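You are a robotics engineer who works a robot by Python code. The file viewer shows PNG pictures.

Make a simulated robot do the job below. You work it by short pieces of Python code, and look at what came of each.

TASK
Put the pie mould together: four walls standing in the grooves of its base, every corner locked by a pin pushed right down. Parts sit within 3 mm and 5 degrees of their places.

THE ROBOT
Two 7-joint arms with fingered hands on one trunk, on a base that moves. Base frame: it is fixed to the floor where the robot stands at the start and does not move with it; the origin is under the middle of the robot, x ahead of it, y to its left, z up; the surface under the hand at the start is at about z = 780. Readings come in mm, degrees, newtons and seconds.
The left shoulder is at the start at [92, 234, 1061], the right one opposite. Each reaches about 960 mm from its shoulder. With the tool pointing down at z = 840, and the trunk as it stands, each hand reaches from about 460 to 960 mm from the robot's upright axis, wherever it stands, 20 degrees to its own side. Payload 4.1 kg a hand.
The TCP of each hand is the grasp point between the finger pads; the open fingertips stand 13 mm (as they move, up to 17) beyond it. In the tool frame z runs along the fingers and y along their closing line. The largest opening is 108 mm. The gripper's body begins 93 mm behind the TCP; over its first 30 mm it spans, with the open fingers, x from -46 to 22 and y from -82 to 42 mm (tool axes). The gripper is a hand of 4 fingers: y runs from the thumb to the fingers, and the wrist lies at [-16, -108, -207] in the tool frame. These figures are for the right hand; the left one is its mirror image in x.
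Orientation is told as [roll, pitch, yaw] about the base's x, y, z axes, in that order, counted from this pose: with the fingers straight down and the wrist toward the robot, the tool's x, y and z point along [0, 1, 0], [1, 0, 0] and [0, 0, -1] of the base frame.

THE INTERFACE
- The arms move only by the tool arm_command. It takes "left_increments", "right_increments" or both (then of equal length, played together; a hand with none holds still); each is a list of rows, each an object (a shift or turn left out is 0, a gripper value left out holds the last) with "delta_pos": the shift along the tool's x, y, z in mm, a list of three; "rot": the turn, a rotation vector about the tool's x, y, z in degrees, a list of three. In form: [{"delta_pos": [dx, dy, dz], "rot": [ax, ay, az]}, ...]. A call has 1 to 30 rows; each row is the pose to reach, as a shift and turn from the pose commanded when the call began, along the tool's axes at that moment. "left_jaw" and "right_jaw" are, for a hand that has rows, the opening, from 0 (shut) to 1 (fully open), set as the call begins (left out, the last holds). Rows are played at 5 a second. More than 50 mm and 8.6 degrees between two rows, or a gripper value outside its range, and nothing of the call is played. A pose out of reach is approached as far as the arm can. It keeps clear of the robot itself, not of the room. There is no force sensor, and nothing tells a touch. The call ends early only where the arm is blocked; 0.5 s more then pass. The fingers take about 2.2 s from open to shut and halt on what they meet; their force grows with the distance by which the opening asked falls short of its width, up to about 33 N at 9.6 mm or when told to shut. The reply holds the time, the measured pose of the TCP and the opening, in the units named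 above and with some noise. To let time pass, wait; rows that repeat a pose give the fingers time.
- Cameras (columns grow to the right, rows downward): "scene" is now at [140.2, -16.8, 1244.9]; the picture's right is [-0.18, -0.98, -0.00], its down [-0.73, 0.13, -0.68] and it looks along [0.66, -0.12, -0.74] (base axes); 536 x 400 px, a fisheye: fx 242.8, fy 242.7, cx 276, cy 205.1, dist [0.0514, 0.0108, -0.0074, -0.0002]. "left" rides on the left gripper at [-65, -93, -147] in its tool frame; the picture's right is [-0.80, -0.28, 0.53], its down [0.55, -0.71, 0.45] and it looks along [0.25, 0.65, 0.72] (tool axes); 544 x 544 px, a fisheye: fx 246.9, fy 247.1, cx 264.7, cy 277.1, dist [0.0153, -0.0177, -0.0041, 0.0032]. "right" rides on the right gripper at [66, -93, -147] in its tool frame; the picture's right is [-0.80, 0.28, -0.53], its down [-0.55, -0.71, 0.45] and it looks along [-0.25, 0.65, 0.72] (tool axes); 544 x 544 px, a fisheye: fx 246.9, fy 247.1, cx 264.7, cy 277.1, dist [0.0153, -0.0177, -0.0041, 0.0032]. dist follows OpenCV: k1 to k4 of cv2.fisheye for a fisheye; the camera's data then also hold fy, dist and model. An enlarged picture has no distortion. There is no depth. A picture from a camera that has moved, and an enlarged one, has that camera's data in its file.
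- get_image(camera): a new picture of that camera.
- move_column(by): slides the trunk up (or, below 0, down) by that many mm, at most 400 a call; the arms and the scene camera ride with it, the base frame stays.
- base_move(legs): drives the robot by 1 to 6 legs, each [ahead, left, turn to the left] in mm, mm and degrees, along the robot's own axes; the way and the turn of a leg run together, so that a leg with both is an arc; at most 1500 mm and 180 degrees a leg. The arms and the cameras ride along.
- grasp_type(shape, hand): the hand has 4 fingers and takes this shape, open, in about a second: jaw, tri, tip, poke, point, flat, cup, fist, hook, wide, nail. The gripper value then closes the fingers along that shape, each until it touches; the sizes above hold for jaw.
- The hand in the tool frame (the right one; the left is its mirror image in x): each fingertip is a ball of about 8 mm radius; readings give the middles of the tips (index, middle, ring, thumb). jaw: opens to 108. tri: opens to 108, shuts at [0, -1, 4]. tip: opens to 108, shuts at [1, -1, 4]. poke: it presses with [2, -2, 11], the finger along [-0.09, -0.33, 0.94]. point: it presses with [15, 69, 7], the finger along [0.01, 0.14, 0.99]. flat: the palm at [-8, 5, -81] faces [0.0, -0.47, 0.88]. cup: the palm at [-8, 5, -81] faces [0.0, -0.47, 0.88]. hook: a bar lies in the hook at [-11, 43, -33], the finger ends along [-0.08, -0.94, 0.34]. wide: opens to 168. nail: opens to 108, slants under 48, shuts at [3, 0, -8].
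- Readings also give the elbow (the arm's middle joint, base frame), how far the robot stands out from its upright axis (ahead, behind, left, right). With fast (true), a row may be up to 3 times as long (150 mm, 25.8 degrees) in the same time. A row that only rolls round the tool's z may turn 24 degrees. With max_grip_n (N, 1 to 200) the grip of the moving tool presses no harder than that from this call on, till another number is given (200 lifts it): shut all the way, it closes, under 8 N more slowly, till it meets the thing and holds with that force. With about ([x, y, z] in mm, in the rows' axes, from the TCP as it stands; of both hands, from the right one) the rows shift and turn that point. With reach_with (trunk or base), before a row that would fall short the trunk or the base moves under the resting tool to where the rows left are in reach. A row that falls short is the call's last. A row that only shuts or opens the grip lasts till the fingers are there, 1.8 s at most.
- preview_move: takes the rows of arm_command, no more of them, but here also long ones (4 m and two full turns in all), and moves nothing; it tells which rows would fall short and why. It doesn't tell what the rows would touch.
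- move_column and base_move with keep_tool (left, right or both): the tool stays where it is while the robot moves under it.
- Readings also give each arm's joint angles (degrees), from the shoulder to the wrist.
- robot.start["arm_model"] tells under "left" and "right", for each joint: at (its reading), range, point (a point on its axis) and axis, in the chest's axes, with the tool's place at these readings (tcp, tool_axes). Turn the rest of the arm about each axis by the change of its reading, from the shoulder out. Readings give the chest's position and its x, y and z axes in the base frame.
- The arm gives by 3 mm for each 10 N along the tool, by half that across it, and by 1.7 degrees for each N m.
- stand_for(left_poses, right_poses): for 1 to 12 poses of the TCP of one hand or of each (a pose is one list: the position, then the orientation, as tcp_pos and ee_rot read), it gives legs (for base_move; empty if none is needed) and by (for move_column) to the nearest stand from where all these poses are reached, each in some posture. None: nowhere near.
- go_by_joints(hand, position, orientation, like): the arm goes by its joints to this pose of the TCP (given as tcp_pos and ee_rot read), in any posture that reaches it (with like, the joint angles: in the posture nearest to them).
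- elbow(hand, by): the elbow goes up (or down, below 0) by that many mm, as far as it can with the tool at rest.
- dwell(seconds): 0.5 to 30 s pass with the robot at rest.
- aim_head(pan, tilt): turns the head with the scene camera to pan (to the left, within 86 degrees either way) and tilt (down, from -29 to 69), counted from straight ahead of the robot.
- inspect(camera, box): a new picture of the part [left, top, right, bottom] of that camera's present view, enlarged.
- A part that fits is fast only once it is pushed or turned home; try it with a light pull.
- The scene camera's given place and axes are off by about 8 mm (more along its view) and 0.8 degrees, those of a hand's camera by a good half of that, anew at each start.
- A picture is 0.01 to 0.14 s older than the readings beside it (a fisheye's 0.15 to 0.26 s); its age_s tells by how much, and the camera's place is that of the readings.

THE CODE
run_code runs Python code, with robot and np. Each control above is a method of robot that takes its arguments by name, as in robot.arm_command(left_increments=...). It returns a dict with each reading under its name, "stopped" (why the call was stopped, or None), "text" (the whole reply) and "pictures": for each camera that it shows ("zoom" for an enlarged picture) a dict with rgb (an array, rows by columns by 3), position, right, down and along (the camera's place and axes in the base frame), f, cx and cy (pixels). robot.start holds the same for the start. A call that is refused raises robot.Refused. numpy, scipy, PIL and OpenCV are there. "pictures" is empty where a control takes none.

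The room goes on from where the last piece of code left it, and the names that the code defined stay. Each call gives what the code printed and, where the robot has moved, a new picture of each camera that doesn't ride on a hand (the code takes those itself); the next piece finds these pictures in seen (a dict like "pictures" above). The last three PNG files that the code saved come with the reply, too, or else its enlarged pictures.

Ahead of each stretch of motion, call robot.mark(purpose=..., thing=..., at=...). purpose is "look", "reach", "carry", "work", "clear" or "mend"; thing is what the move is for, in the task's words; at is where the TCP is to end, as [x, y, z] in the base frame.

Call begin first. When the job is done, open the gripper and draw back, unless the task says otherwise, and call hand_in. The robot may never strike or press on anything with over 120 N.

Request:
begin()

```text
The code runs in /workdir/runs/start0.
time_s: 0.0
left_tcp_pos: [598.5, 132.1, 1080.4]
left_ee_rot: [0.1, 0.1, 0.1]
left_width: 107.5
left_shape: jaw
left_fingertips: [[-9.3, 61.3, 3.8], [10.1, 61.8, 3.5], [28.2, 62.2, -0.1], [6.2, -60.8, 1.9]]
left_joint angles: [82.7, 52.0, -40.0, 121.9, 71.5, -110.5, 76.6]
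left_elbow: [418.6, 429.9, 1105.8]
right_tcp_pos: [600.8, -355.2, 1095.4]
right_ee_rot: [0.1, 0.0, -0.1]
right_width: 107.5
right_shape: jaw
right_fingertips: [[8.8, 60.9, 4.6], [-9.4, 60.9, 4.0], [-28.1, 62.6, 0.0], [-6.9, -60.9, 2.3]]
right_joint angles: [72.4, 79.1, -29.5, 93.7, -99.6, 94.4, -151.0]
right_elbow: [284.0, -560.1, 1125.8]
trunk travel left (down, up): [-550.0, 390.0]
robot x, y, heading: [0.2, 1.2, -0.1]
stands out: [683.0, 289.0, 509.0, 637.0]
chest position: [5.6, -0.8, 1042.8]
chest axes: [[1.0, 0.0, -0.0041], [0.0, 1.0, 0.0009], [0.0041, -0.0009, 1.0]]
head pan, tilt: [-10.4, 47.3]
at 0 s; pictures: scene
```

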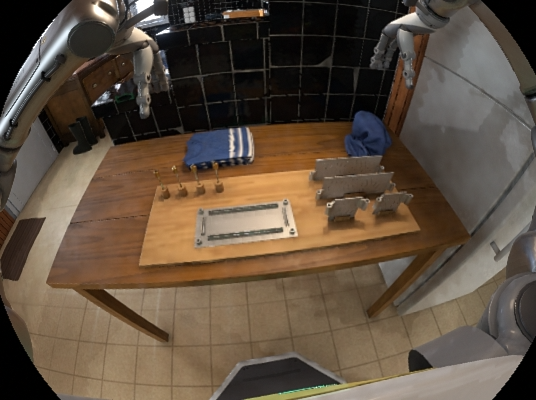

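```python
print(robot.start.keys())
for k,v in robot.start.items():
    if k not in('pictures','text'): print(k,v)
p=robot.start['pictures']['scene']
print({k:v for k,v in p.items() if k!='rgb'})
for b in ([185,185,305,260],[300,145,420,235],[140,150,240,215]):
    r=robot.inspect(camera='scene',box=b)
    z=r['pictures']['zoom']
    print(z['rgb'].shape,{k:v for k,v in z.items() if k!='rgb'})
```

```text
dict_keys(['stopped', 'text', 'time_s', 'left_tcp_pos', 'left_ee_rot', 'left_width', 'left_shape', 'left_fingertips', 'left_joint angles', 'left_elbow', 'right_tcp_pos', 'right_ee_rot', 'right_width', 'right_shape', 'right_fingertips', 'right_joint angles', 'right_elbow', 'trunk travel left (down, up)', 'robot x, y, heading', 'stands out', 'chest position', 'chest axes', 'head pan, tilt', 'pictures', 'arm_model'])
stopped None
time_s 0.0
left_tcp_pos [598.5, 132.1, 1080.4]
left_ee_rot [0.1, 0.1, 0.1]
left_width 107.5
left_shape jaw
left_fingertips [[-9.3, 61.3, 3.8], [10.1, 61.8, 3.5], [28.2, 62.2, -0.1], [6.2, -60.8, 1.9]]
left_joint angles [82.7, 52.0, -40.0, 121.9, 71.5, -110.5, 76.6]
left_elbow [418.6, 429.9, 1105.8]
right_tcp_pos [600.8, -355.2, 1095.4]
right_ee_rot [0.1, 0.0, -0.1]
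right_width 107.5
right_shape jaw
right_fingertips [[8.8, 60.9, 4.6], [-9.4, 60.9, 4.0], [-28.1, 62.6, 0.0], [-6.9, -60.9, 2.3]]
right_joint angles [72.4, 79.1, -29.5, 93.7, -99.6, 94.4, -151.0]
right_elbow [284.0, -560.1, 1125.8]
trunk travel left (down, up) [-550.0, 390.0]
robot x, y, heading [0.2, 1.2, -0.1]
stands out [683.0, 289.0, 509.0, 637.0]
chest position [5.6, -0.8, 1042.8]
chest axes [[1.0, 0.0, -0.0041], [0.0, 1.0, 0.0009], [0.0041, -0.0009, 1.0]]
head pan, tilt [-10.4, 47.3]
arm_model {'left': {'at': [82.72, 51.96, -40.0, 121.88, 71.49, -110.49, 76.64], 'range': [[-66.0, 170.0], [-23.0, 147.0], [-147.0, 147.0], [2.0, 144.0], [-164.0, 164.0], [-115.0, 115.0], [-172.0, 172.0]], 'point': [[65.7, 166.6, 0.4], [87.2, 234.6, 18.6], [180.8, 300.7, 26.9], [413.5, 432.5, 62.8], [438.7, 339.7, 116.9], [479.9, 150.3, 247.5], [513.3, 150.3, 203.8]], 'axis': [[0.0012, -0.9556, -0.2946], [0.1228, -0.2923, 0.9484], [-0.8146, -0.5756, -0.0719], [0.3553, -0.3971, -0.8462], [0.0408, 0.911, -0.4104], [-0.7728, -0.2316, -0.5909], [-0.6076, 0.0007, 0.7943]], 'slides': [False, False, False, False, False, False, False], 'tcp': [589.6, 133.9, 41.3], 'tool_axes': [[0.0, 1.0, -0.0008], [1.0, 0.0, 0.0072], [0.0072, -0.0008, -1.0]]}, 'right': {'at': [72.38, 79.14, -29.53, 93.67, -99.6, 94.45, -151.0], 'range': [[-66.0, 170.0], [-23.0, 147.0], [-147.0, 147.0], [2.0, 144.0], [-164.0, 164.0], [-115.0, 115.0], [-172.0, 172.0]], 'point': [[65.7, -164.7, 0.7], [86.4, -233.8, 15.4], [137.8, -335.5, 30.0], [279.1, -559.2, 83.1], [362.7, -535.0, 150.8], [482.5, -369.4, 264.2], [515.9, -369.4, 220.5]], 'axis': [[-0.0012, -0.9551, 0.2964], [-0.2989, -0.2825, -0.9115], [0.4477, -0.8851, 0.1275], [-0.5859, -0.1827, 0.7895], [0.6454, 0.484, 0.5909], [-0.3854, 0.8743, -0.295], [0.6074, -0.0003, -0.7944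]], 'slides': [False, False, False, False, False, False, False], 'tcp': [592.2, -353.3, 58.0], 'tool_axes': [[-0.0004, 1.0, -0.0007], [1.0, 0.0004, 0.007], [0.007, -0.0007, -1.0]]}}
{'position': array([ 140.2,  -16.8, 1244.9]), 'right': array([-1.800e-01, -9.837e-01, -2.000e-04]), 'down': array([-0.7257,  0.1329, -0.675 ]), 'along': array([ 0.664 , -0.1214, -0.7378]), 'f': 242.8, 'cx': 276.0, 'cy': 205.1, 'fy': 242.7, 'dist': array([ 0.0514,  0.0108, -0.0074, -0.0002]), 'model': 'fisheye', 'age_s': 0.222}
(536, 536, 3) {'position': array([ 140.2,  -16.8, 1244.9]), 'right': array([-1.800e-01, -9.837e-01, -2.000e-04]), 'down': array([-0.7257,  0.1329, -0.675 ]), 'along': array([ 0.664 , -0.1214, -0.7378]), 'f': 1034.9, 'cx': 409.7, 'cy': 188.8, 'age_s': 0.222}
(536, 536, 3) {'position': array([ 140.2,  -16.8, 1244.9]), 'right': array([-1.800e-01, -9.837e-01, -2.000e-04]), 'down': array([-0.7257,  0.1329, -0.675 ]), 'along': array([ 0.664 , -0.1214, -0.7378]), 'f': 936.2, 'cx': -93.0, 'cy': 334.6, 'age_s': 0.222}
(536, 536, 3) {'position': array([ 140.2,  -16.8, 1244.9]), 'right': array([-1.800e-01, -9.837e-01, -2.000e-04]), 'down': array([-0.7257,  0.1329, -0.675 ]), 'along': array([ 0.664 , -0.1214, -0.7378]), 'f': 1127.4, 'cx': 704.0, 'cy': 385.3, 'age_s': 0.222}
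at 0 s; pictures: 002_zoom.png, 003_zoom.png, 004_zoom.png
```

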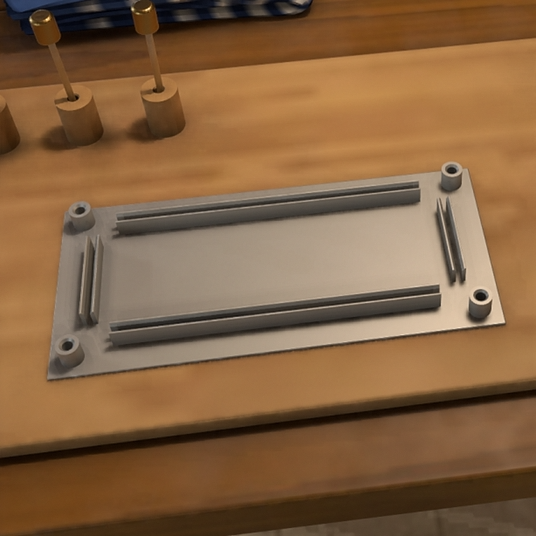

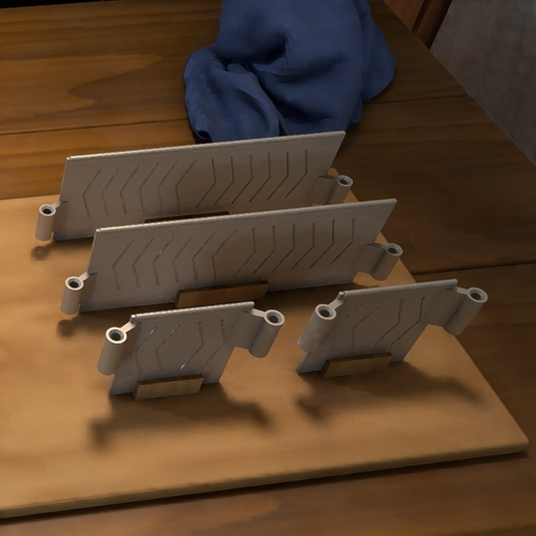

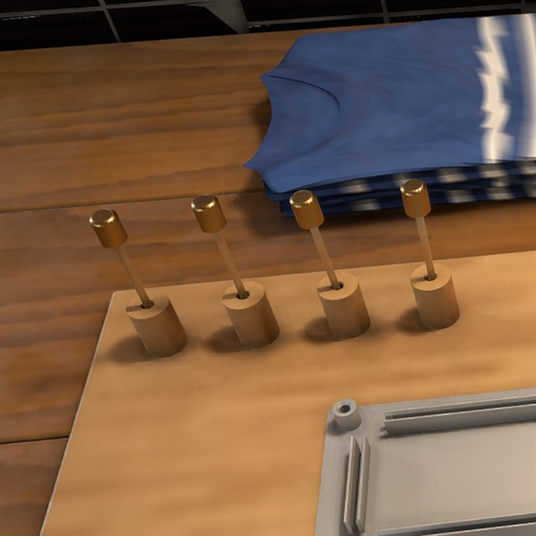

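```python
import cv2, pickle
from PIL import Image
def save(p,name):
    Image.fromarray(p['rgb']).save(name)
P0={}
for c in ('left','right'):
    r=robot.get_image(camera=c)
    P0[c]=r['pictures'][c]
    print({k:v for k,v in P0[c].items() if k!='rgb'})
    save(P0[c],f'{c}0.png')
print(r['text'])
```

```text
{'position': array([ 505.6,   66.7, 1226.8]), 'right': array([-0.2828, -0.7983, -0.5318]), 'down': array([-0.7056,  0.5487, -0.4484]), 'along': array([ 0.6497,  0.2483, -0.7185]), 'f': 246.9, 'cx': 264.7, 'cy': 277.1, 'fy': 247.1, 'dist': array([ 0.0153, -0.0177, -0.0041,  0.0032]), 'model': 'fisheye', 'age_s': 0.207}
{'position': array([ 509.1, -290. , 1243.7]), 'right': array([ 0.2846, -0.798 ,  0.5313]), 'down': array([-0.7066, -0.5492, -0.4462]), 'along': array([ 0.6478, -0.2484, -0.7202]), 'f': 246.9, 'cx': 264.7, 'cy': 277.1, 'fy': 247.1, 'dist': array([ 0.0153, -0.0177, -0.0041,  0.0032]), 'model': 'fisheye', 'age_s': 0.223}
taken
at 0 s; pictures: left0.png, right0.png
```

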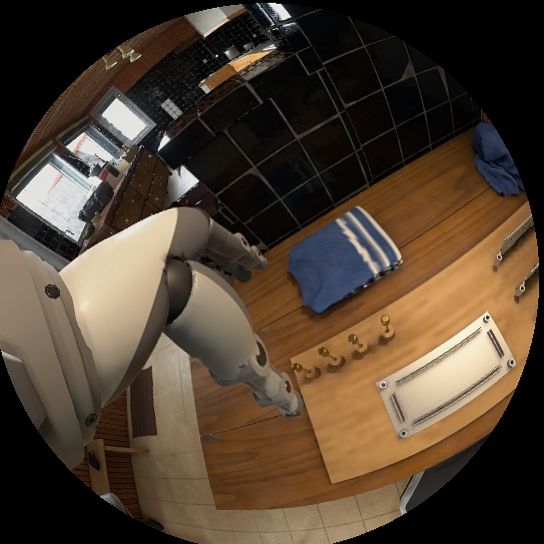

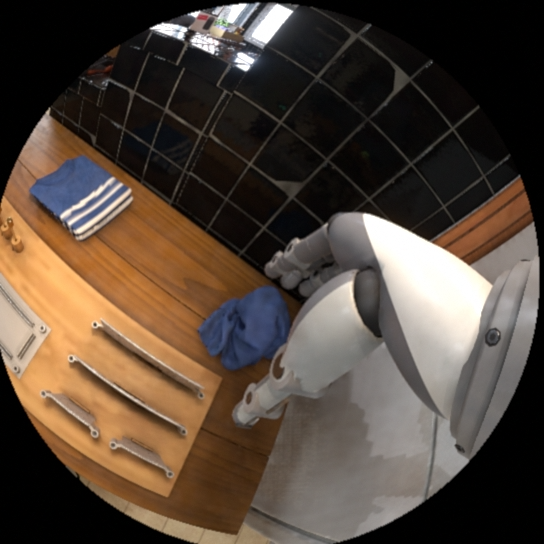

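```python
Z={}
def zoom(cam,box,name,show=True):
    r=robot.inspect(camera=cam,box=box)
    z=r['pictures']['zoom']; Z[name]=z
    if show: save(z,name+'.png')
    print(name,z['rgb'].shape,z['f'],z['cx'],z['cy'], np.round(z['along'],3))
    return z
zoom('left',[370,300,525,455],'L_base')
zoom('right',[30,310,215,495],'R_walls')
zoom('left',[290,295,400,405],'L_pins')
```

```text
L_base (544, 544, 3) 265.9 -26.4 -26.4 [ 0.65   0.248 -0.718]
R_walls (544, 544, 3) 270.9 580.7 -37.0 [ 0.648 -0.248 -0.72 ]
L_pins (544, 544, 3) 942.8 -97.2 -65.2 [ 0.65   0.248 -0.718]
at 0 s; pictures: L_base.png, R_walls.png, L_pins.png
```

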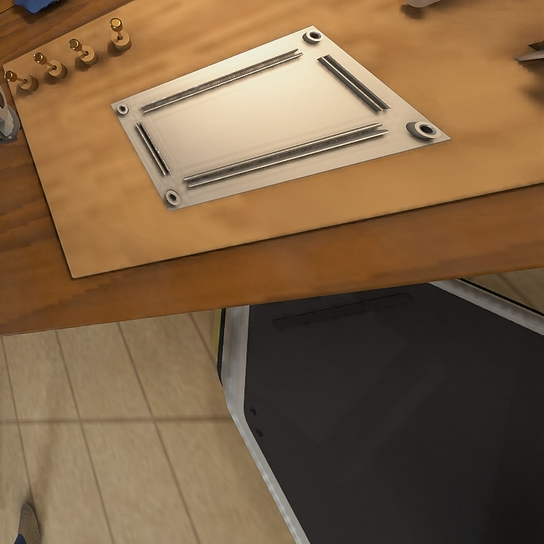

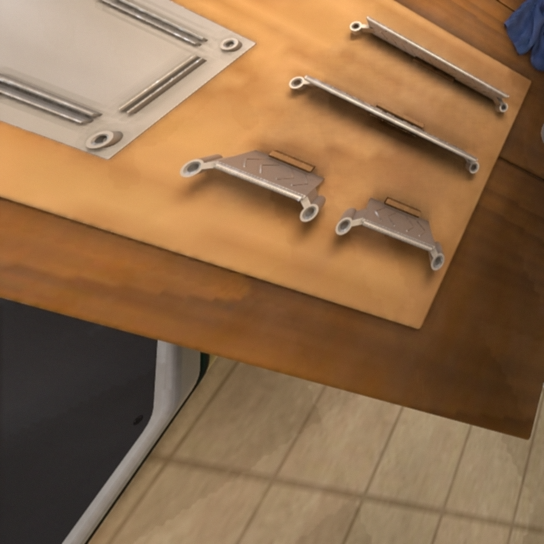

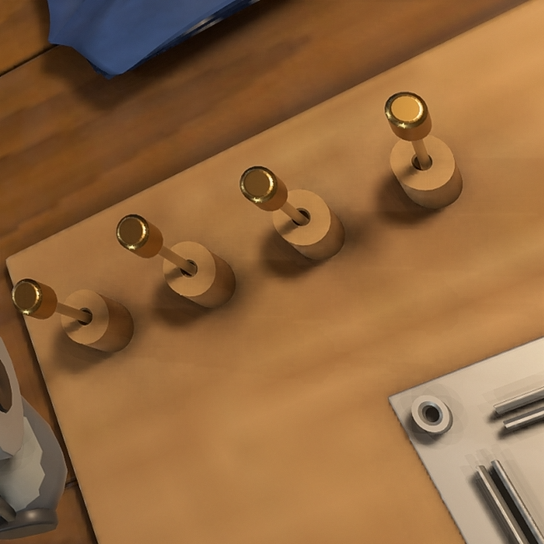

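```python
def ray(p,u,v):
    if p.get('model')=='fisheye':
        x=(u-p['cx'])/p['f']; y=(v-p['cy'])/p.get('fy',p['f'])
        td=np.hypot(x,y); k=p['dist']; t=td
        for _ in range(20):
            t2=t*t
            f=t*(1+k[0]*t2+k[1]*t2**2+k[2]*t2**3+k[3]*t2**4)-td
            df=1+3*k[0]*t2+5*k[1]*t2**2+7*k[2]*t2**3+9*k[3]*t2**4
            t-=f/df
        s=np.sin(t)/max(td,1e-12)
        d=np.array([x*s,y*s,np.cos(t)])
    else:
        d=np.array([(u-p['cx'])/p['f'],(v-p['cy'])/p.get('fy',p['f']),1.]); d/=np.linalg.norm(d)
    R=np.array([p['right'],p['down'],p['along']]).T
    d=R@d
    return np.array(p['position'],float),d/np.linalg.norm(d)
def proj(p,X):
    X=np.atleast_2d(np.asarray(X,float))
    R=np.array([p['right'],p['down'],p['along']])
    c=(X-p['position'])@R.T
    if p.get('model')=='fisheye':
        r=np.hypot(c[:,0],c[:,1]); t=np.arctan2(r,c[:,2]); k=p['dist']; t2=t*t
        td=t*(1+k[0]*t2+k[1]*t2**2+k[2]*t2**3+k[3]*t2**4)
        s=td/np.maximum(r,1e-12)
        return np.c_[p['cx']+p['f']*c[:,0]*s,p['cy']+p.get('fy',p['f'])*c[:,1]*s]
    return np.c_[p['cx']+p['f']*c[:,0]/c[:,2],p['cy']+p.get('fy',p['f'])*c[:,1]/c[:,2]]
def onz(p,u,v,z):
    o,d=ray(p,u,v); return o+d*(z-o[2])/d[2]
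def tri(obs):
    A=np.zeros((3,3));b=np.zeros(3);rs=[]
    for p,u,v in obs:
        o,d=ray(p,u,v); M=np.eye(3)-np.outer(d,d); A+=M;b+=M@o; rs.append((o,M))
    X=np.linalg.solve(A,b)
    return X,[round(float(np.linalg.norm(M@(X-o))),1) for o,M in rs]
zoom('scene',[185,185,305,260],'S_base',False)
zoom('scene',[300,145,420,235],'S_walls',False)
zoom('scene',[140,150,240,215],'S_pins',False)
np.set_printoptions(precision=1,suppress=True,linewidth=150)
print('sock FL',tri([(Z['S_base'],79,210),(Z['L_base'],122,108),(Z['L_pins'],430,413)]))
print('sock NL',tri([(Z['S_base'],68,346),(Z['L_base'],172,197)]))
print('sock FR',tri([(Z['S_base'],452,170),(Z['L_base'],313,36),(Z['R_walls'],230,44)]))
print('sock NR',tri([(Z['S_base'],482,296),(Z['L_base'],427,130),(Z['R_walls'],100,139)]))
for a,b in (((103,216),(28,296)),((205,202),(133,231)),((303,197),(258,184)),((413,186),(406,108))):
    print('pin',tri([(Z['S_pins'],*a),(Z['L_pins'],*b)]))
for n,a,b in (('far L',(46,209),(356,26)),('far R',(344,181),(503,107)),('near L',(73,283),(297,83)),('near R',(393,249),(473,167)),('s1 L',(116,336),(192,167)),('s1 R',(273,317),(310,212)),('s2 L',(325,312),(345,226)),('s2 R',(477,295),(437,262))):
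    print(n,tri([(Z['S_walls'],*a),(Z['R_walls'],*b)]))
```

```text
S_base (536, 536, 3) 1034.9 409.7 188.8 [ 0.664 -0.121 -0.738]
S_walls (536, 536, 3) 936.2 -93.0 334.6 [ 0.664 -0.121 -0.738]
S_pins (536, 536, 3) 1127.4 704.0 385.3 [ 0.664 -0.121 -0.738]
sock FL (array([550.6,  94.7, 808.9]), [2.1, 1.1, 1.0])
sock NL (array([461.8,  99.6, 804.4]), [0.8, 0.8])
sock FR (array([ 535. , -113.5,  812.7]), [3.1, 5.5, 7.4])
sock NR (array([ 446. , -109.8,  812.8]), [2.3, 6.0, 6.8])
pin (array([625.2, 193.8, 889.4]), [3.2, 3.2])
pin (array([627.4, 146. , 889.9]), [2.4, 2.4])
pin (array([620.4,  98.2, 891.7]), [1.6, 1.6])
pin (array([619.1,  44.2, 892.2]), [1.3, 1.3])
far L (array([ 589.9, -196. ,  845.1]), [4.6, 4.6])
far R (array([ 578.1, -397.9,  850.9]), [2.8, 2.8])
near L (array([ 521.5, -193.2,  844.1]), [4.2, 4.2])
near R (array([ 511.2, -395.1,  850.2]), [2.3, 2.3])
s1 L (array([ 451. , -189.7,  874.1]), [2.5, 2.5])
s1 R (array([ 447.5, -277.9,  876.1]), [2.9, 2.9])
s2 L (array([ 445.9, -307.5,  876.4]), [2.9, 2.9])
s2 R (array([ 441.3, -393.4,  879.1]), [2.1, 2.1])
at 0 s; pictures: 010_zoom.png, 011_zoom.png, 012_zoom.png
```

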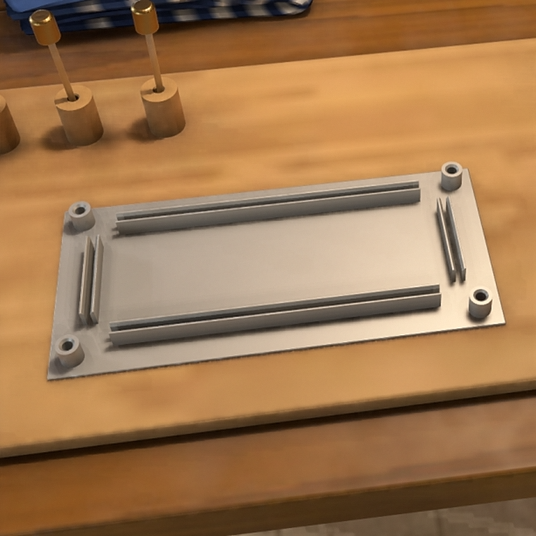

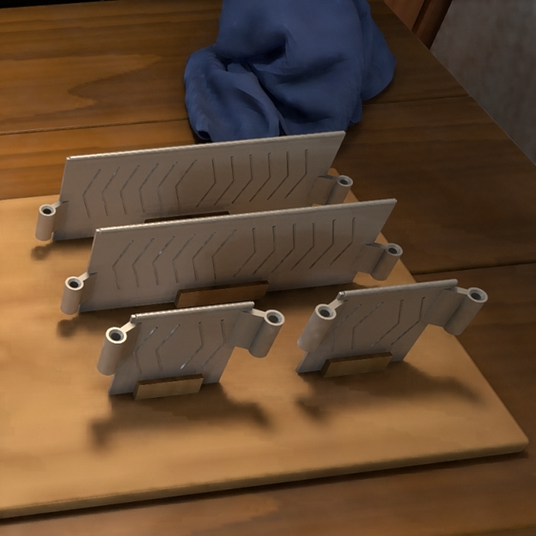

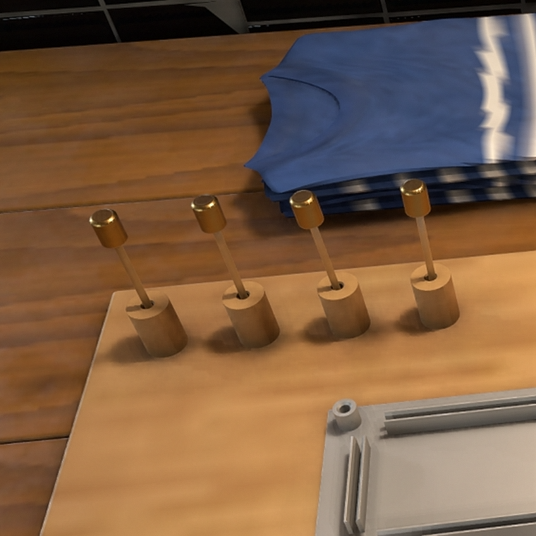

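```python
def ortho(p,x0,x1,y0,y1,z,s=3):
    # top view: up = +x, left = +y
    xs=x1-np.arange(int((x1-x0)*s))/s; ys=y1-np.arange(int((y1-y0)*s))/s
    XX,YY=np.meshgrid(xs,ys,indexing='ij')
    uv=proj(p,np.c_[XX.ravel(),YY.ravel(),np.full(XX.size,z)]).astype(np.float32).reshape(XX.shape+(2,))
    return cv2.remap(p['rgb'],uv[...,0],uv[...,1],cv2.INTER_CUBIC)
def zoomat(cam,p,X,half,name,show=False):
    u,v=proj(p,X)[0]
    H,W=p['rgb'].shape[:2]
    b=[int(round(max(0,u-half))),int(round(max(0,v-half))),int(round(min(W,u+half))),int(round(min(H,v+half)))]
    return zoom(cam,b,name,show)
z=zoom('right',[60,305,150,395],'R_w1',False)
z=zoom('right',[140,365,215,445],'R_w2',False)
z=zoom('right',[35,380,110,445],'R_w3',False)
```

```text
R_w1 (544, 544, 3) 743.7 917.3 -37.5 [ 0.6 -0.2 -0.7]
R_w2 (544, 544, 3) 1027.9 727.2 -387.0 [ 0.6 -0.2 -0.7]
R_w3 (544, 544, 3) 334.0 716.2 -172.5 [ 0.6 -0.2 -0.7]
at 0 s; pictures: 013_zoom.png, 014_zoom.png, 015_zoom.png
```

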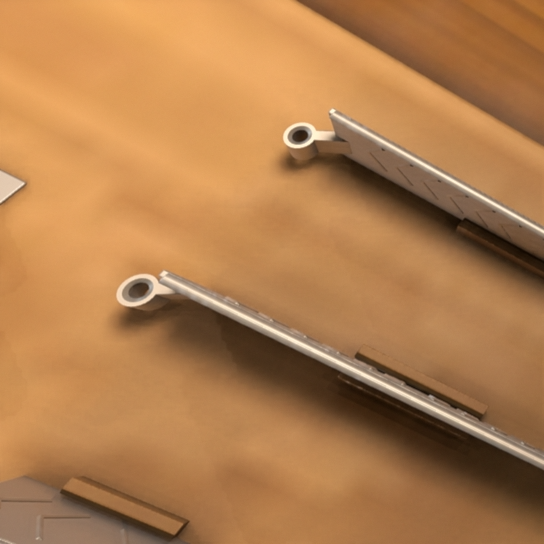

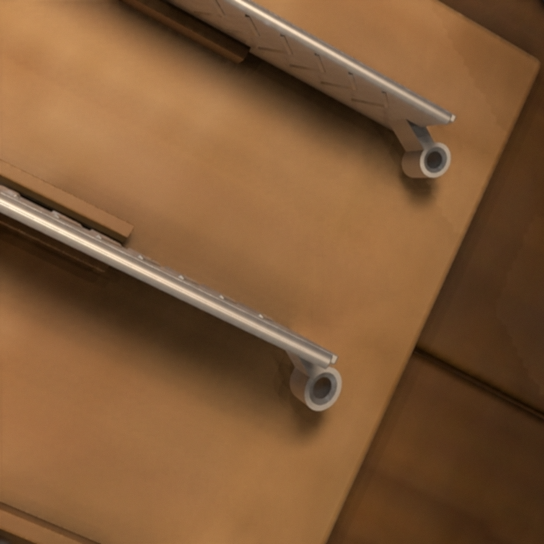

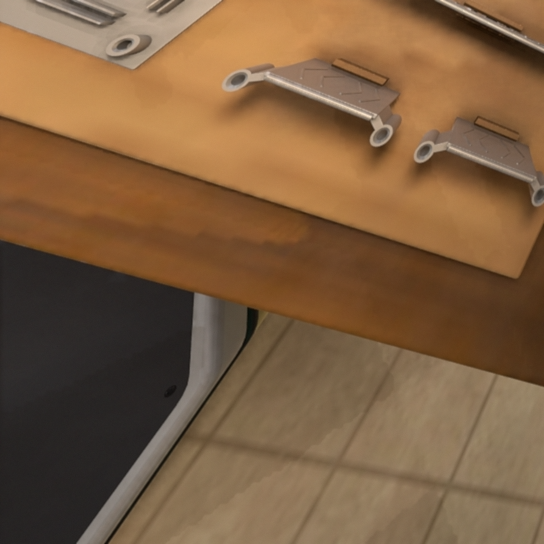

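```python
z=zoom('scene',[190,200,240,250],'S_b1',False)
z=zoom('scene',[255,193,305,243],'S_b2',False)
z=zoom('left',[372,375,437,440],'L_b1',False)
```

```text
S_b1 (536, 536, 3) 1999.5 787.6 95.9 [ 0.7 -0.1 -0.7]
S_b2 (536, 536, 3) 1999.5 234.4 160.1 [ 0.7 -0.1 -0.7]
L_b1 (544, 544, 3) 986.3 -484.4 -434.5 [ 0.7  0.2 -0.7]
at 0 s; pictures: 016_zoom.png, 017_zoom.png, 018_zoom.png
```

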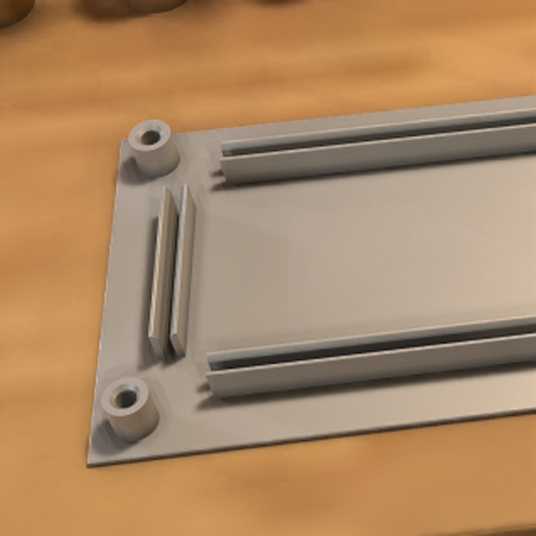

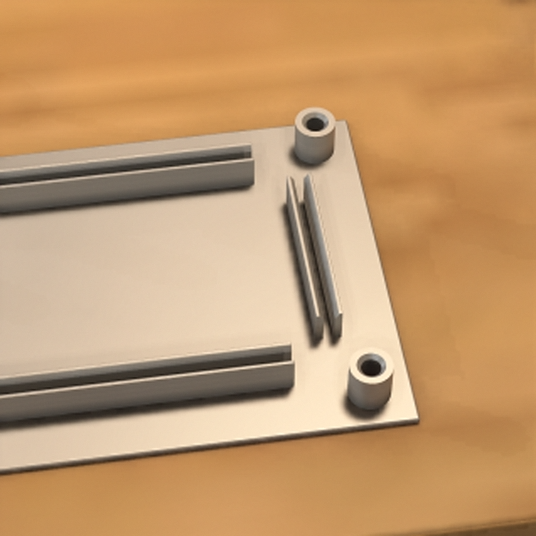

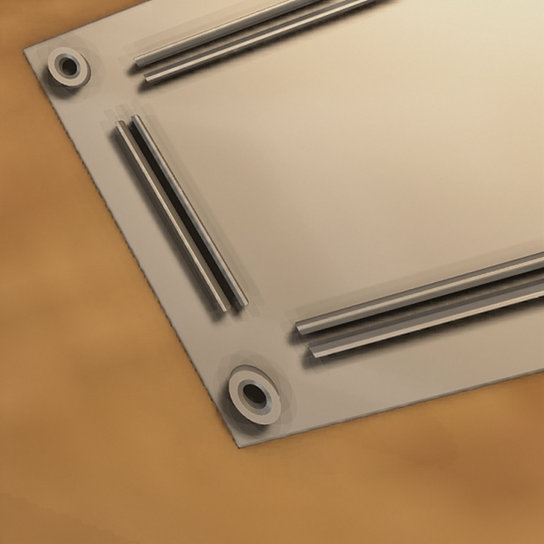

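```python
from scipy import ndimage as ndi, optimize as opt
from scipy.spatial.transform import Rotation as Rot
P0['scene']=robot.get_image(camera='scene')['pictures']['scene']
def zoom_q(cam,box):
    return robot.inspect(camera=cam,box=box)['pictures']['zoom']
def zoom_pt(cam,p,X,half=20):
    u,v=proj(p,X)[0]; H,W=p['rgb'].shape[:2]
    u=np.clip(u,half,W-half); v=np.clip(v,half,H-half)
    return zoom_q(cam,[int(round(u-half)),int(round(v-half)),int(round(u+half)),int(round(v+half))])
def patch(z,X,r=14,s=8):
    return ortho(z,X[0]-r,X[0]+r,X[1]-r,X[1]+r,X[2],s)
guess={}
def g(name,cam,zn,u,v,zz): guess[(name,cam)]=onz(Z[zn],u,v,zz)
zs=810
g('FL','scene','S_base',79,210,zs);g('NL','scene','S_base',68,346,zs);g('FR','scene','S_base',452,170,zs);g('NR','scene','S_base',482,296,zs)
g('FL','left','L_base',122,108,zs);g('NL','left','L_base',172,197,zs);g('FR','left','L_base',313,36,zs);g('NR','left','L_base',427,130,zs)
g('FR','right','R_walls',230,44,zs);g('NR','right','R_walls',100,139,zs)
for n,a,b,zz in (('aL',(46,209),(356,26),846),('aR',(344,181),(503,107),846),('bL',(73,283),(297,83),846),('bR',(393,249),(473,167),846),('cL',(116,336),(192,167),875),('cR',(273,317),(310,212),875),('dL',(325,312),(345,226),875),('dR',(477,295),(437,262),875)):
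    g(n,'scene','S_walls',*a,zz); g(n,'right','R_walls',*b,zz)
for i,(a,b) in enumerate((((103,216),(28,296)),((205,202),(133,231)),((303,197),(258,184)),((413,186),(406,108)))):
    g(f'p{i}','scene','S_pins',*a,890); g(f'p{i}','left','L_pins',*b,890)
ZZ={}
for k,X in guess.items():
    ZZ[k]=zoom_pt(k[1],P0[k[1]],X,16)
def montage(ims,labels=None,n=6):
    h,w=ims[0].shape[:2]; rows=(len(ims)+n-1)//n
    M=np.zeros((rows*h,n*w,3),np.uint8)
    for i,im in enumerate(ims):
        im=np.ascontiguousarray(im).copy()
        if labels: cv2.putText(im,str(labels[i]),(3,14),cv2.FONT_HERSHEY_SIMPLEX,0.5,(255,255,0),1)
        M[i//n*h:i//n*h+h,i%n*w:i%n*w+w]=im
    return M
Image.fromarray(montage([patch(ZZ[k],guess[k],12,8) for k in guess],[k[0]+' '+k[1] for k in guess],7)).save('m.png')
```

```text
Traceback (most recent call last):
  File "code7", line 34, in <module>
    Image.fromarray(montage([patch(ZZ[k],guess[k],12,8) for k in guess],[k[0]+' '+k[1] for k in guess],7)).save('m.png')
                    ~~~~~~~^^^^^^^^^^^^^^^^^^^^^^^^^^^^^^^^^^^^^^^^^^^^^^^^^^^^^^^^^^^^^^^^^^^^^^^^^^^^^^
  File "code7", line 32, in montage
    M[i//n*h:i//n*h+h,i%n*w:i%n*w+w]=im
    ~^^^^^^^^^^^^^^^^^^^^^^^^^^^^^^^
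ValueError: could not broadcast input array from shape (191,192,3) into shape (192,192,3)
at 0 s; pictures: 051_zoom.png, 052_zoom.png, 053_zoom.png
```

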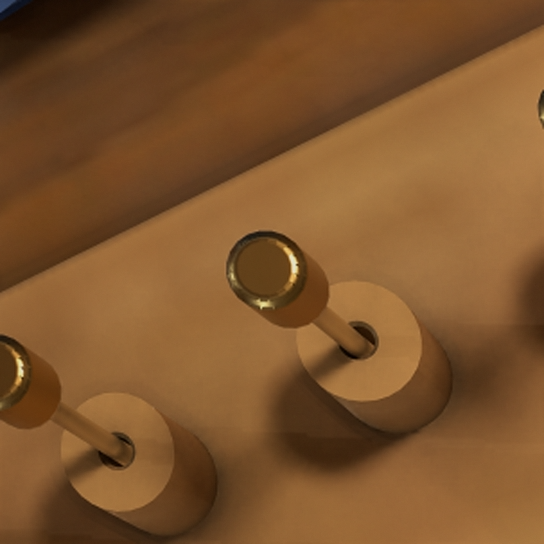

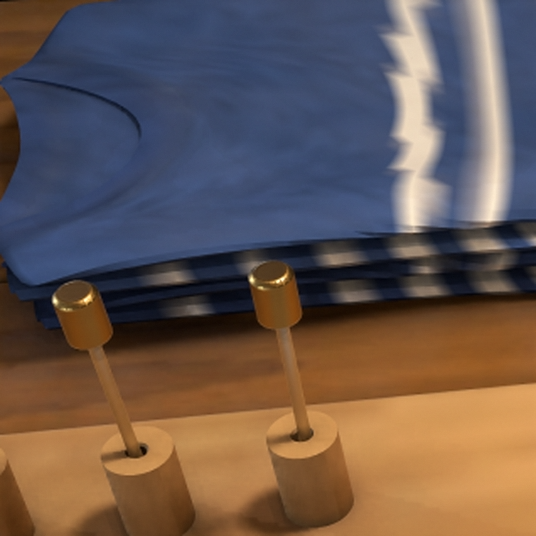

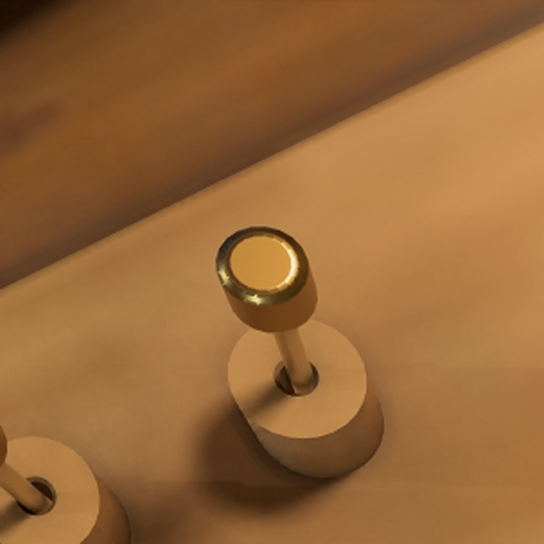

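```python
def ortho(p,x0,x1,y0,y1,z,s=3):
    xs=x1-np.arange(int(round((x1-x0)*s)))/s; ys=y1-np.arange(int(round((y1-y0)*s)))/s
    XX,YY=np.meshgrid(xs,ys,indexing='ij')
    uv=proj(p,np.c_[XX.ravel(),YY.ravel(),np.full(XX.size,z)]).astype(np.float32).reshape(XX.shape+(2,))
    return cv2.remap(p['rgb'],uv[...,0],uv[...,1],cv2.INTER_CUBIC)
Image.fromarray(montage([patch(ZZ[k],guess[k],12,8) for k in guess],[k[0]+' '+k[1] for k in guess],7)).save('m.png')
```

```text
at 0 s; pictures: m.png
```

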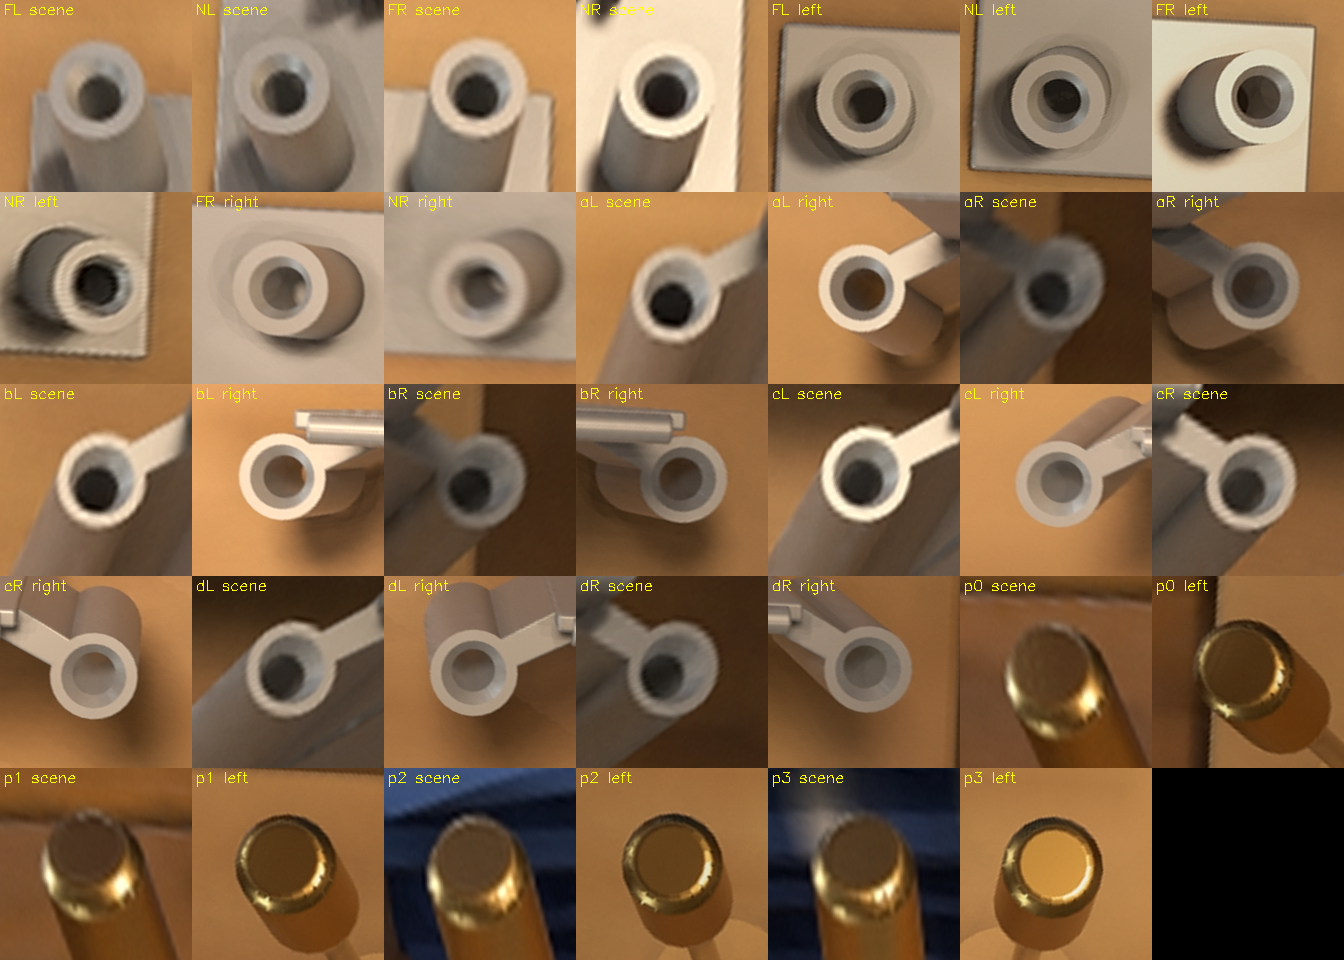

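```python
def ringfit(z,X,radii,search=2.5,s=8,r=12,scales=(0.96,0.98,1,1.02,1.04)):
    im=patch(z,X,r,s); f=ndi.gaussian_filter(im.astype(float),(1.2,1.2,0))
    gy=np.gradient(f,axis=0); gx=np.gradient(f,axis=1)
    a=np.linspace(0,2*np.pi,72,endpoint=False); ca,sa=np.cos(a),np.sin(a)
    def score(cx,cy,sc):
        t=0
        for R in radii:
            px=(cx[...,None]+R*sc*s*ca).astype(np.float32); py=(cy[...,None]+R*sc*s*sa).astype(np.float32)
            sh=px.shape; px=px.reshape(-1,72); py=py.reshape(-1,72)
            GX=cv2.remap(gx.astype(np.float32),px,py,cv2.INTER_LINEAR); GY=cv2.remap(gy.astype(np.float32),px,py,cv2.INTER_LINEAR)
            gr=np.linalg.norm(GX*ca[None,:,None]+GY*sa[None,:,None],axis=2)
            t=t+np.sqrt(gr+0.3).mean(1).reshape(sh[:-1])
        return t
    c=r*s; best=None
    gxx,gyy=np.meshgrid(np.arange(-search*s,search*s+.1,1.)+c,np.arange(-search*s,search*s+.1,1.)+c)
    for sc in scales:
        S=score(gxx,gyy,sc); i=np.unravel_index(S.argmax(),S.shape)
        if best is None or S[i]>best[0]: best=(S[i],gxx[i],gyy[i],sc)
    gxx,gyy=np.meshgrid(np.arange(-1.5,1.6,.25)+best[1],np.arange(-1.5,1.6,.25)+best[2])
    S=score(gxx,gyy,best[3]); i=np.unravel_index(S.argmax(),S.shape); cx,cy=gxx[i],gyy[i]
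    Y=np.array([X[0]+r-cy/s,X[1]+r-cx/s,X[2]])
    im=im.copy()
    for R in radii:
        for k in range(0,72,4): cv2.circle(im,(int(round(cx+R*best[3]*s*ca[k])),int(round(cy+R*best[3]*s*sa[k]))),1,(255,0,0),-1)
    return Y,best[3],im
def radii_of(n): return (6,4) if n[0] in 'FN' else ((4.3,) if n[0]=='p' else (5.5,4))
OBS=[];ims=[]
def camdir(p,Y):
    R=np.array([p['right'],p['down'],p['along']]); d=R@(Y-p['position']); return d/np.linalg.norm(d)
for k,X in guess.items():
    Y,sc,im=ringfit(ZZ[k],X,radii_of(k[0]),search=1.5); ims.append(im)
    p=ZZ[k]
    OBS.append(dict(name=k[0],cam=k[1],view=k[1]+'0',pos=np.array(p['position']),R=np.array([p['right'],p['down'],p['along']]),d=camdir(p,Y)))
    print(k,Y,sc,np.round(p['position'],1))
Image.fromarray(montage(ims,[k[0]+' '+k[1] for k in guess],7)).save('m.png')
```

```text
('FL', 'scene') [550.   96.4 810. ] 1 [ 140.2  -16.8 1244.9]
('NL', 'scene') [459.   99.8 810. ] 1 [ 140.2  -16.8 1244.9]
('FR', 'scene') [ 542.8 -114.9  810. ] 1 [ 140.2  -16.8 1244.9]
('NR', 'scene') [ 451.4 -111.1  810. ] 1 [ 140.2  -16.8 1244.9]
('FL', 'left') [550.4  93.7 810. ] 0.98 [ 505.6   66.7 1226.8]
('NL', 'left') [461.9  98.2 810. ] 0.98 [ 505.6   66.7 1226.8]
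('FR', 'left') [ 539.7 -113.   810. ] 0.96 [ 505.6   66.7 1226.8]
('NR', 'left') [ 451.3 -108.3  810. ] 0.98 [ 505.6   66.7 1226.8]
('FR', 'right') [ 528.3 -114.4  810. ] 0.98 [ 509.1 -290.  1243.7]
('NR', 'right') [ 438.7 -109.7  810. ] 0.98 [ 509.1 -290.  1243.7]
('aL', 'scene') [ 592.2 -193.1  846. ] 1.02 [ 140.2  -16.8 1244.9]
('aL', 'right') [ 586.9 -199.8  846. ] 1 [ 509.1 -290.  1243.7]
('aR', 'scene') [ 585.4 -400.2  846. ] 1.04 [ 140.2  -16.8 1244.9]
('aR', 'right') [ 577.7 -402.5  846. ] 1 [ 509.1 -290.  1243.7]
('bL', 'scene') [ 522.9 -190.1  846. ] 1.02 [ 140.2  -16.8 1244.9]
('bL', 'right') [ 519.5 -196.4  846. ] 1 [ 509.1 -290.  1243.7]
('bR', 'scene') [ 515.9 -396.8  846. ] 1.04 [ 140.2  -16.8 1244.9]
('bR', 'right') [ 510.  -399.5  846. ] 1 [ 509.1 -290.  1243.7]
('cL', 'scene') [ 452.8 -187.6  875. ] 1.04 [ 140.2  -16.8 1244.9]
('cL', 'right') [ 449.3 -192.4  875. ] 1 [ 509.1 -290.  1243.7]
('cR', 'scene') [ 449.8 -276.5  875. ] 1.04 [ 140.2  -16.8 1244.9]
('cR', 'right') [ 445.2 -279.8  875. ] 1 [ 509.1 -290.  1243.7]
('dL', 'scene') [ 448.8 -306.2  875. ] 1.04 [ 140.2  -16.8 1244.9]
('dL', 'right') [ 443.8 -309.1  875. ] 1 [ 509.1 -290.  1243.7]
('dR', 'scene') [ 445.7 -395.4  875. ] 1.04 [ 140.2  -16.8 1244.9]
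('dR', 'right') [ 439.6 -396.8  875. ] 1 [ 509.1 -290.  1243.7]
('p0', 'scene') [625.5 197.6 890. ] 1.04 [ 140.2  -16.8 1244.9]
('p0', 'left') [626.1 191.3 890. ] 1.04 [ 505.6   66.7 1226.8]
('p1', 'scene') [628.6 149.9 890. ] 1.04 [ 140.2  -16.8 1244.9]
('p1', 'left') [628.3 144.3 890. ] 1.04 [ 505.6   66.7 1226.8]
('p2', 'scene') [622.8 101.3 890. ] 1.04 [ 140.2  -16.8 1244.9]
('p2', 'left') [621.8  97.2 890. ] 1.04 [ 505.6   66.7 1226.8]
('p3', 'scene') [622.6  46.1 890. ] 1.04 [ 140.2  -16.8 1244.9]
('p3', 'left') [620.1  42.7 890. ] 1.04 [ 505.6   66.7 1226.8]
at 0 s; pictures: m.png
```

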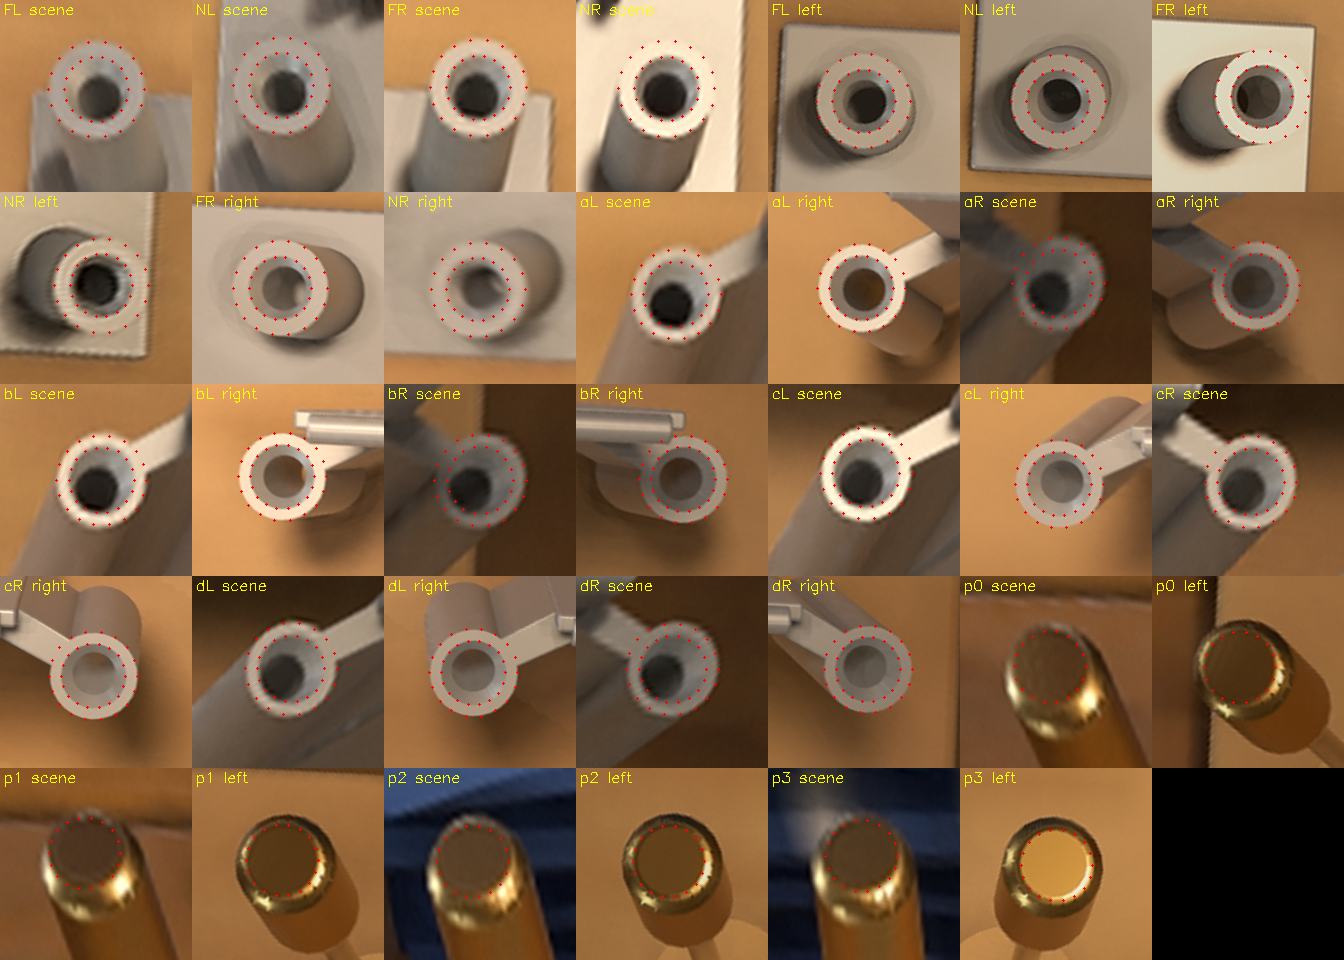

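```python
def rz(a):
    a=np.radians(a); return np.array([[np.cos(a),-np.sin(a),0],[np.sin(a),np.cos(a),0],[0,0,1]])
PAR=dict(base=[500,-8,-2.5,810],LW=[206,88],a=[583,-300,-2.5],b=[515,-298,-2.5],c=[448,-235,-2.5],d=[443,-352,-2.5],zk=[846,875],p0=[626,192],p1=[628,145],p2=[622,97],p3=[620,43],zp=[890])
for c in ('scene','left','right'): PAR['cam_'+c]=[0]*7
PAR={k:np.array(v,float) for k,v in PAR.items()}
EXTRA={}
def point(n,P):
    L,W=P['LW']
    if n in ('FL','FR','NL','NR'):
        b=P['base']; return np.array([b[0],b[1],b[3]])+rz(b[2])@np.array([W/2*(1 if n[0]=='F' else -1),L/2*(1 if n[1]=='L' else -1),0])
    if n in ('p0','p1','p2','p3'): return np.r_[P[n],P['zp']]
    if n in P: return P[n]
    w=P[n[0]]; lng=n[0] in 'ab'
    return np.array([w[0],w[1],P['zk'][0 if lng else 1]])+rz(w[2])@np.array([0,(L if lng else W)/2*(1 if n[1]=='L' else -1),0])
def corr(pos,R,cam,P,view=None):
    c=P['cam_'+cam]; t=c[:3]; w=c[3:6]
    if view is not None and 'v_'+view in P:
        t=t+P['v_'+view][:3]; w=w+P['v_'+view][3:6]
    return pos+R.T@t, Rot.from_rotvec(np.radians(w)).as_matrix().T@R
def bundle(verbose=True,vs=(0.3,0.06)):
    for o in OBS: PAR.setdefault('v_'+o['view'],np.zeros(6))
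    keys=list(PAR); sizes=[len(PAR[k]) for k in keys]; idx=np.cumsum([0]+sizes)
    x0=np.concatenate([PAR[k] for k in keys])
    def un(x): return {k:x[idx[i]:idx[i+1]] for i,k in enumerate(keys)}
    def obsres(P):
        r=[];cache={};pc={}
        for o in OBS:
            key=(o['view'],o['pos'].tobytes(),o['R'].tobytes())
            if key not in cache: cache[key]=corr(o['pos'],o['R'],o['cam'],P,o['view'])
            pos,R=cache[key]
            if o['name'] not in pc: pc[o['name']]=point(o['name'],P)
            v=R@(pc[o['name']]-pos); n=np.linalg.norm(v); 
            d=o['d']; th=np.arccos(d[2]); fs=P['cam_'+o['cam']][6]/100
            th2=th*(1+fs); d2=np.r_[d[:2]/np.sin(th)*np.sin(th2),np.cos(th2)]
            r.append((v/n-d2)*n)
        return np.array(r)
    def res(x):
        P=un(x); r=[(obsres(P)/np.array([o.get('sig',0.2) for o in OBS])[:,None]).ravel()]
        for k in keys:
            if k=='cam_scene': r.append(P[k]/np.array([4,4,7,.5,.5,.5,.1]))
            elif k.startswith('cam_'): r.append(P[k]/np.array([2.5,2.5,4,.3,.3,.3,.1]))
            elif k.startswith('v_'): r.append(P[k]/np.array([vs[0]]*3+[vs[1]]*3))
        return np.concatenate(r)
    s=opt.least_squares(res,x0,loss='soft_l1',f_scale=2.0)
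    P=un(s.x); PAR.update({k:v.copy() for k,v in P.items()})
    C=np.sqrt(np.diag(np.linalg.pinv(s.jac.T@s.jac))); S=un(C)
    e=np.linalg.norm(obsres(P),axis=1)
    if verbose:
        for k in keys:
            if verbose>1 or not k.startswith('v_'): print(k,np.round(P[k],2).tolist(),'+-',np.round(S[k],2).tolist())
        print('rms',np.sqrt((e**2).mean()).round(3),'worst',[(OBS[i]['name'],OBS[i]['view'],e[i].round(2)) for i in np.argsort(-e)[:5]])
    return e
e=bundle()
def fix(p,cam,view=None):
    q=dict(p); pos,R=corr(np.array(p['position'],float),np.array([p['right'],p['down'],p['along']]),cam,PAR,view)
    q['position']=pos; q['right'],q['down'],q['along']=R
    return q
```

```text
base [495.24, -8.53, -2.81, 810.6] +- [2.71, 2.0, 0.21, 5.12]
LW [208.2, 89.19] +- [1.98, 0.84]
a [590.15, -301.02, -2.75] +- [3.18, 2.7, 0.22]
b [520.82, -297.65, -2.77] +- [2.85, 2.65, 0.21]
c [451.86, -234.68, -2.78] +- [2.58, 2.22, 0.25]
d [446.15, -353.58, -2.79] +- [2.69, 3.0, 0.25]
zk [833.97, 865.44] +- [4.92, 4.59]
p0 [621.64, 192.25] +- [3.39, 3.33]
p1 [623.97, 144.91] +- [3.36, 2.96]
p2 [617.56, 97.11] +- [3.28, 2.61]
p3 [616.11, 42.35] +- [3.24, 2.28]
zp [888.89] +- [4.53]
cam_scene [0.31, -0.89, 4.35, -0.57, 0.12, 0.55, -0.0] +- [2.17, 2.83, 3.28, 0.16, 0.16, 0.17, 0.1]
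cam_left [-0.53, 1.2, -4.31, -0.27, 0.15, -0.08, 0.02] +- [2.12, 1.99, 3.23, 0.23, 0.18, 0.17, 0.1]
cam_right [0.31, -0.2, 3.58, 0.37, 0.14, 0.31, -0.02] +- [2.24, 1.93, 3.25, 0.21, 0.19, 0.19, 0.1]
rms 0.068 worst [('p2', 'scene0', np.float64(0.16)), ('p3', 'scene0', np.float64(0.15)), ('p2', 'left0', np.float64(0.14)), ('FR', 'right0', np.float64(0.13)), ('p3', 'left0', np.float64(0.13))]
at 0 s; pictures: none, as the robot has not moved
```

```python
def planeview(p,O,U,V,u0,u1,v0,v1,s=5,grid=10,lab=True):
    # right = +U, up = +V
    us=u0+np.arange(int(round((u1-u0)*s)))/s; vs=v1-np.arange(int(round((v1-v0)*s)))/s
    VV,UU=np.meshgrid(vs,us,indexing='ij')
    X=np.asarray(O,float)+UU.reshape(-1,1)*np.asarray(U,float)+VV.reshape(-1,1)*np.asarray(V,float)
    uv=proj(p,X).astype(np.float32).reshape(UU.shape+(2,))
    im=cv2.remap(p['rgb'],uv[...,0],uv[...,1],cv2.INTER_CUBIC)
    if grid:
        for u in np.arange(np.ceil(u0/grid)*grid,u1,grid):
            x=int(round((u-u0)*s)); 
            for v in np.arange(np.ceil(v0/grid)*grid,v1,grid):
                y=int(round((v1-v)*s)); cv2.drawMarker(im,(x,y),(0,255,0),cv2.MARKER_CROSS,4,1)
            if lab: cv2.putText(im,f'{u:g}',(x-8,10),cv2.FONT_HERSHEY_SIMPLEX,0.35,(0,255,255),1)
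        for v in np.arange(np.ceil(v0/grid)*grid,v1,grid):
            y=int(round((v1-v)*s))
            if lab: cv2.putText(im,f'{v:g}',(0,y+4),cv2.FONT_HERSHEY_SIMPLEX,0.35,(0,255,255),1)
    return im
def sv(im,n='m.png'): Image.fromarray(im).save(n)
zr=fix(zoom_q('right',[60,335,195,445]),'right','right0')
b=PAR['b']; Rb=rz(b[2])
zr1=fix(ZZ[('bL','right')],'right','right0'); zr2=fix(ZZ[('bR','right')],'right','right0')
zs1=fix(ZZ[('bL','scene')],'scene','scene0'); zs2=fix(ZZ[('bR','scene')],'scene','scene0')
O=np.array([b[0],b[1],0])
ims=[]
for zr_,u0 in ((zr1,-120),(zr2,70)):
    for zz in (834,866): ims.append(planeview(zr_,O+[0,0,zz],-Rb[:,1],Rb[:,0],u0,u0+50,-15,25,s=7,grid=5))
sv(montage(ims,n=4),'m1.png')
ims=[planeview(zs_,O+Rb[:,0]*9,-Rb[:,1],[0,0,1],u0,u0+70,785,880,s=7) for zs_,u0 in ((zs1,-120),(zs2,50))]
sv(montage(ims,n=2),'m2.png')
```

```text
at 0 s; pictures: m1.png, m2.png
```

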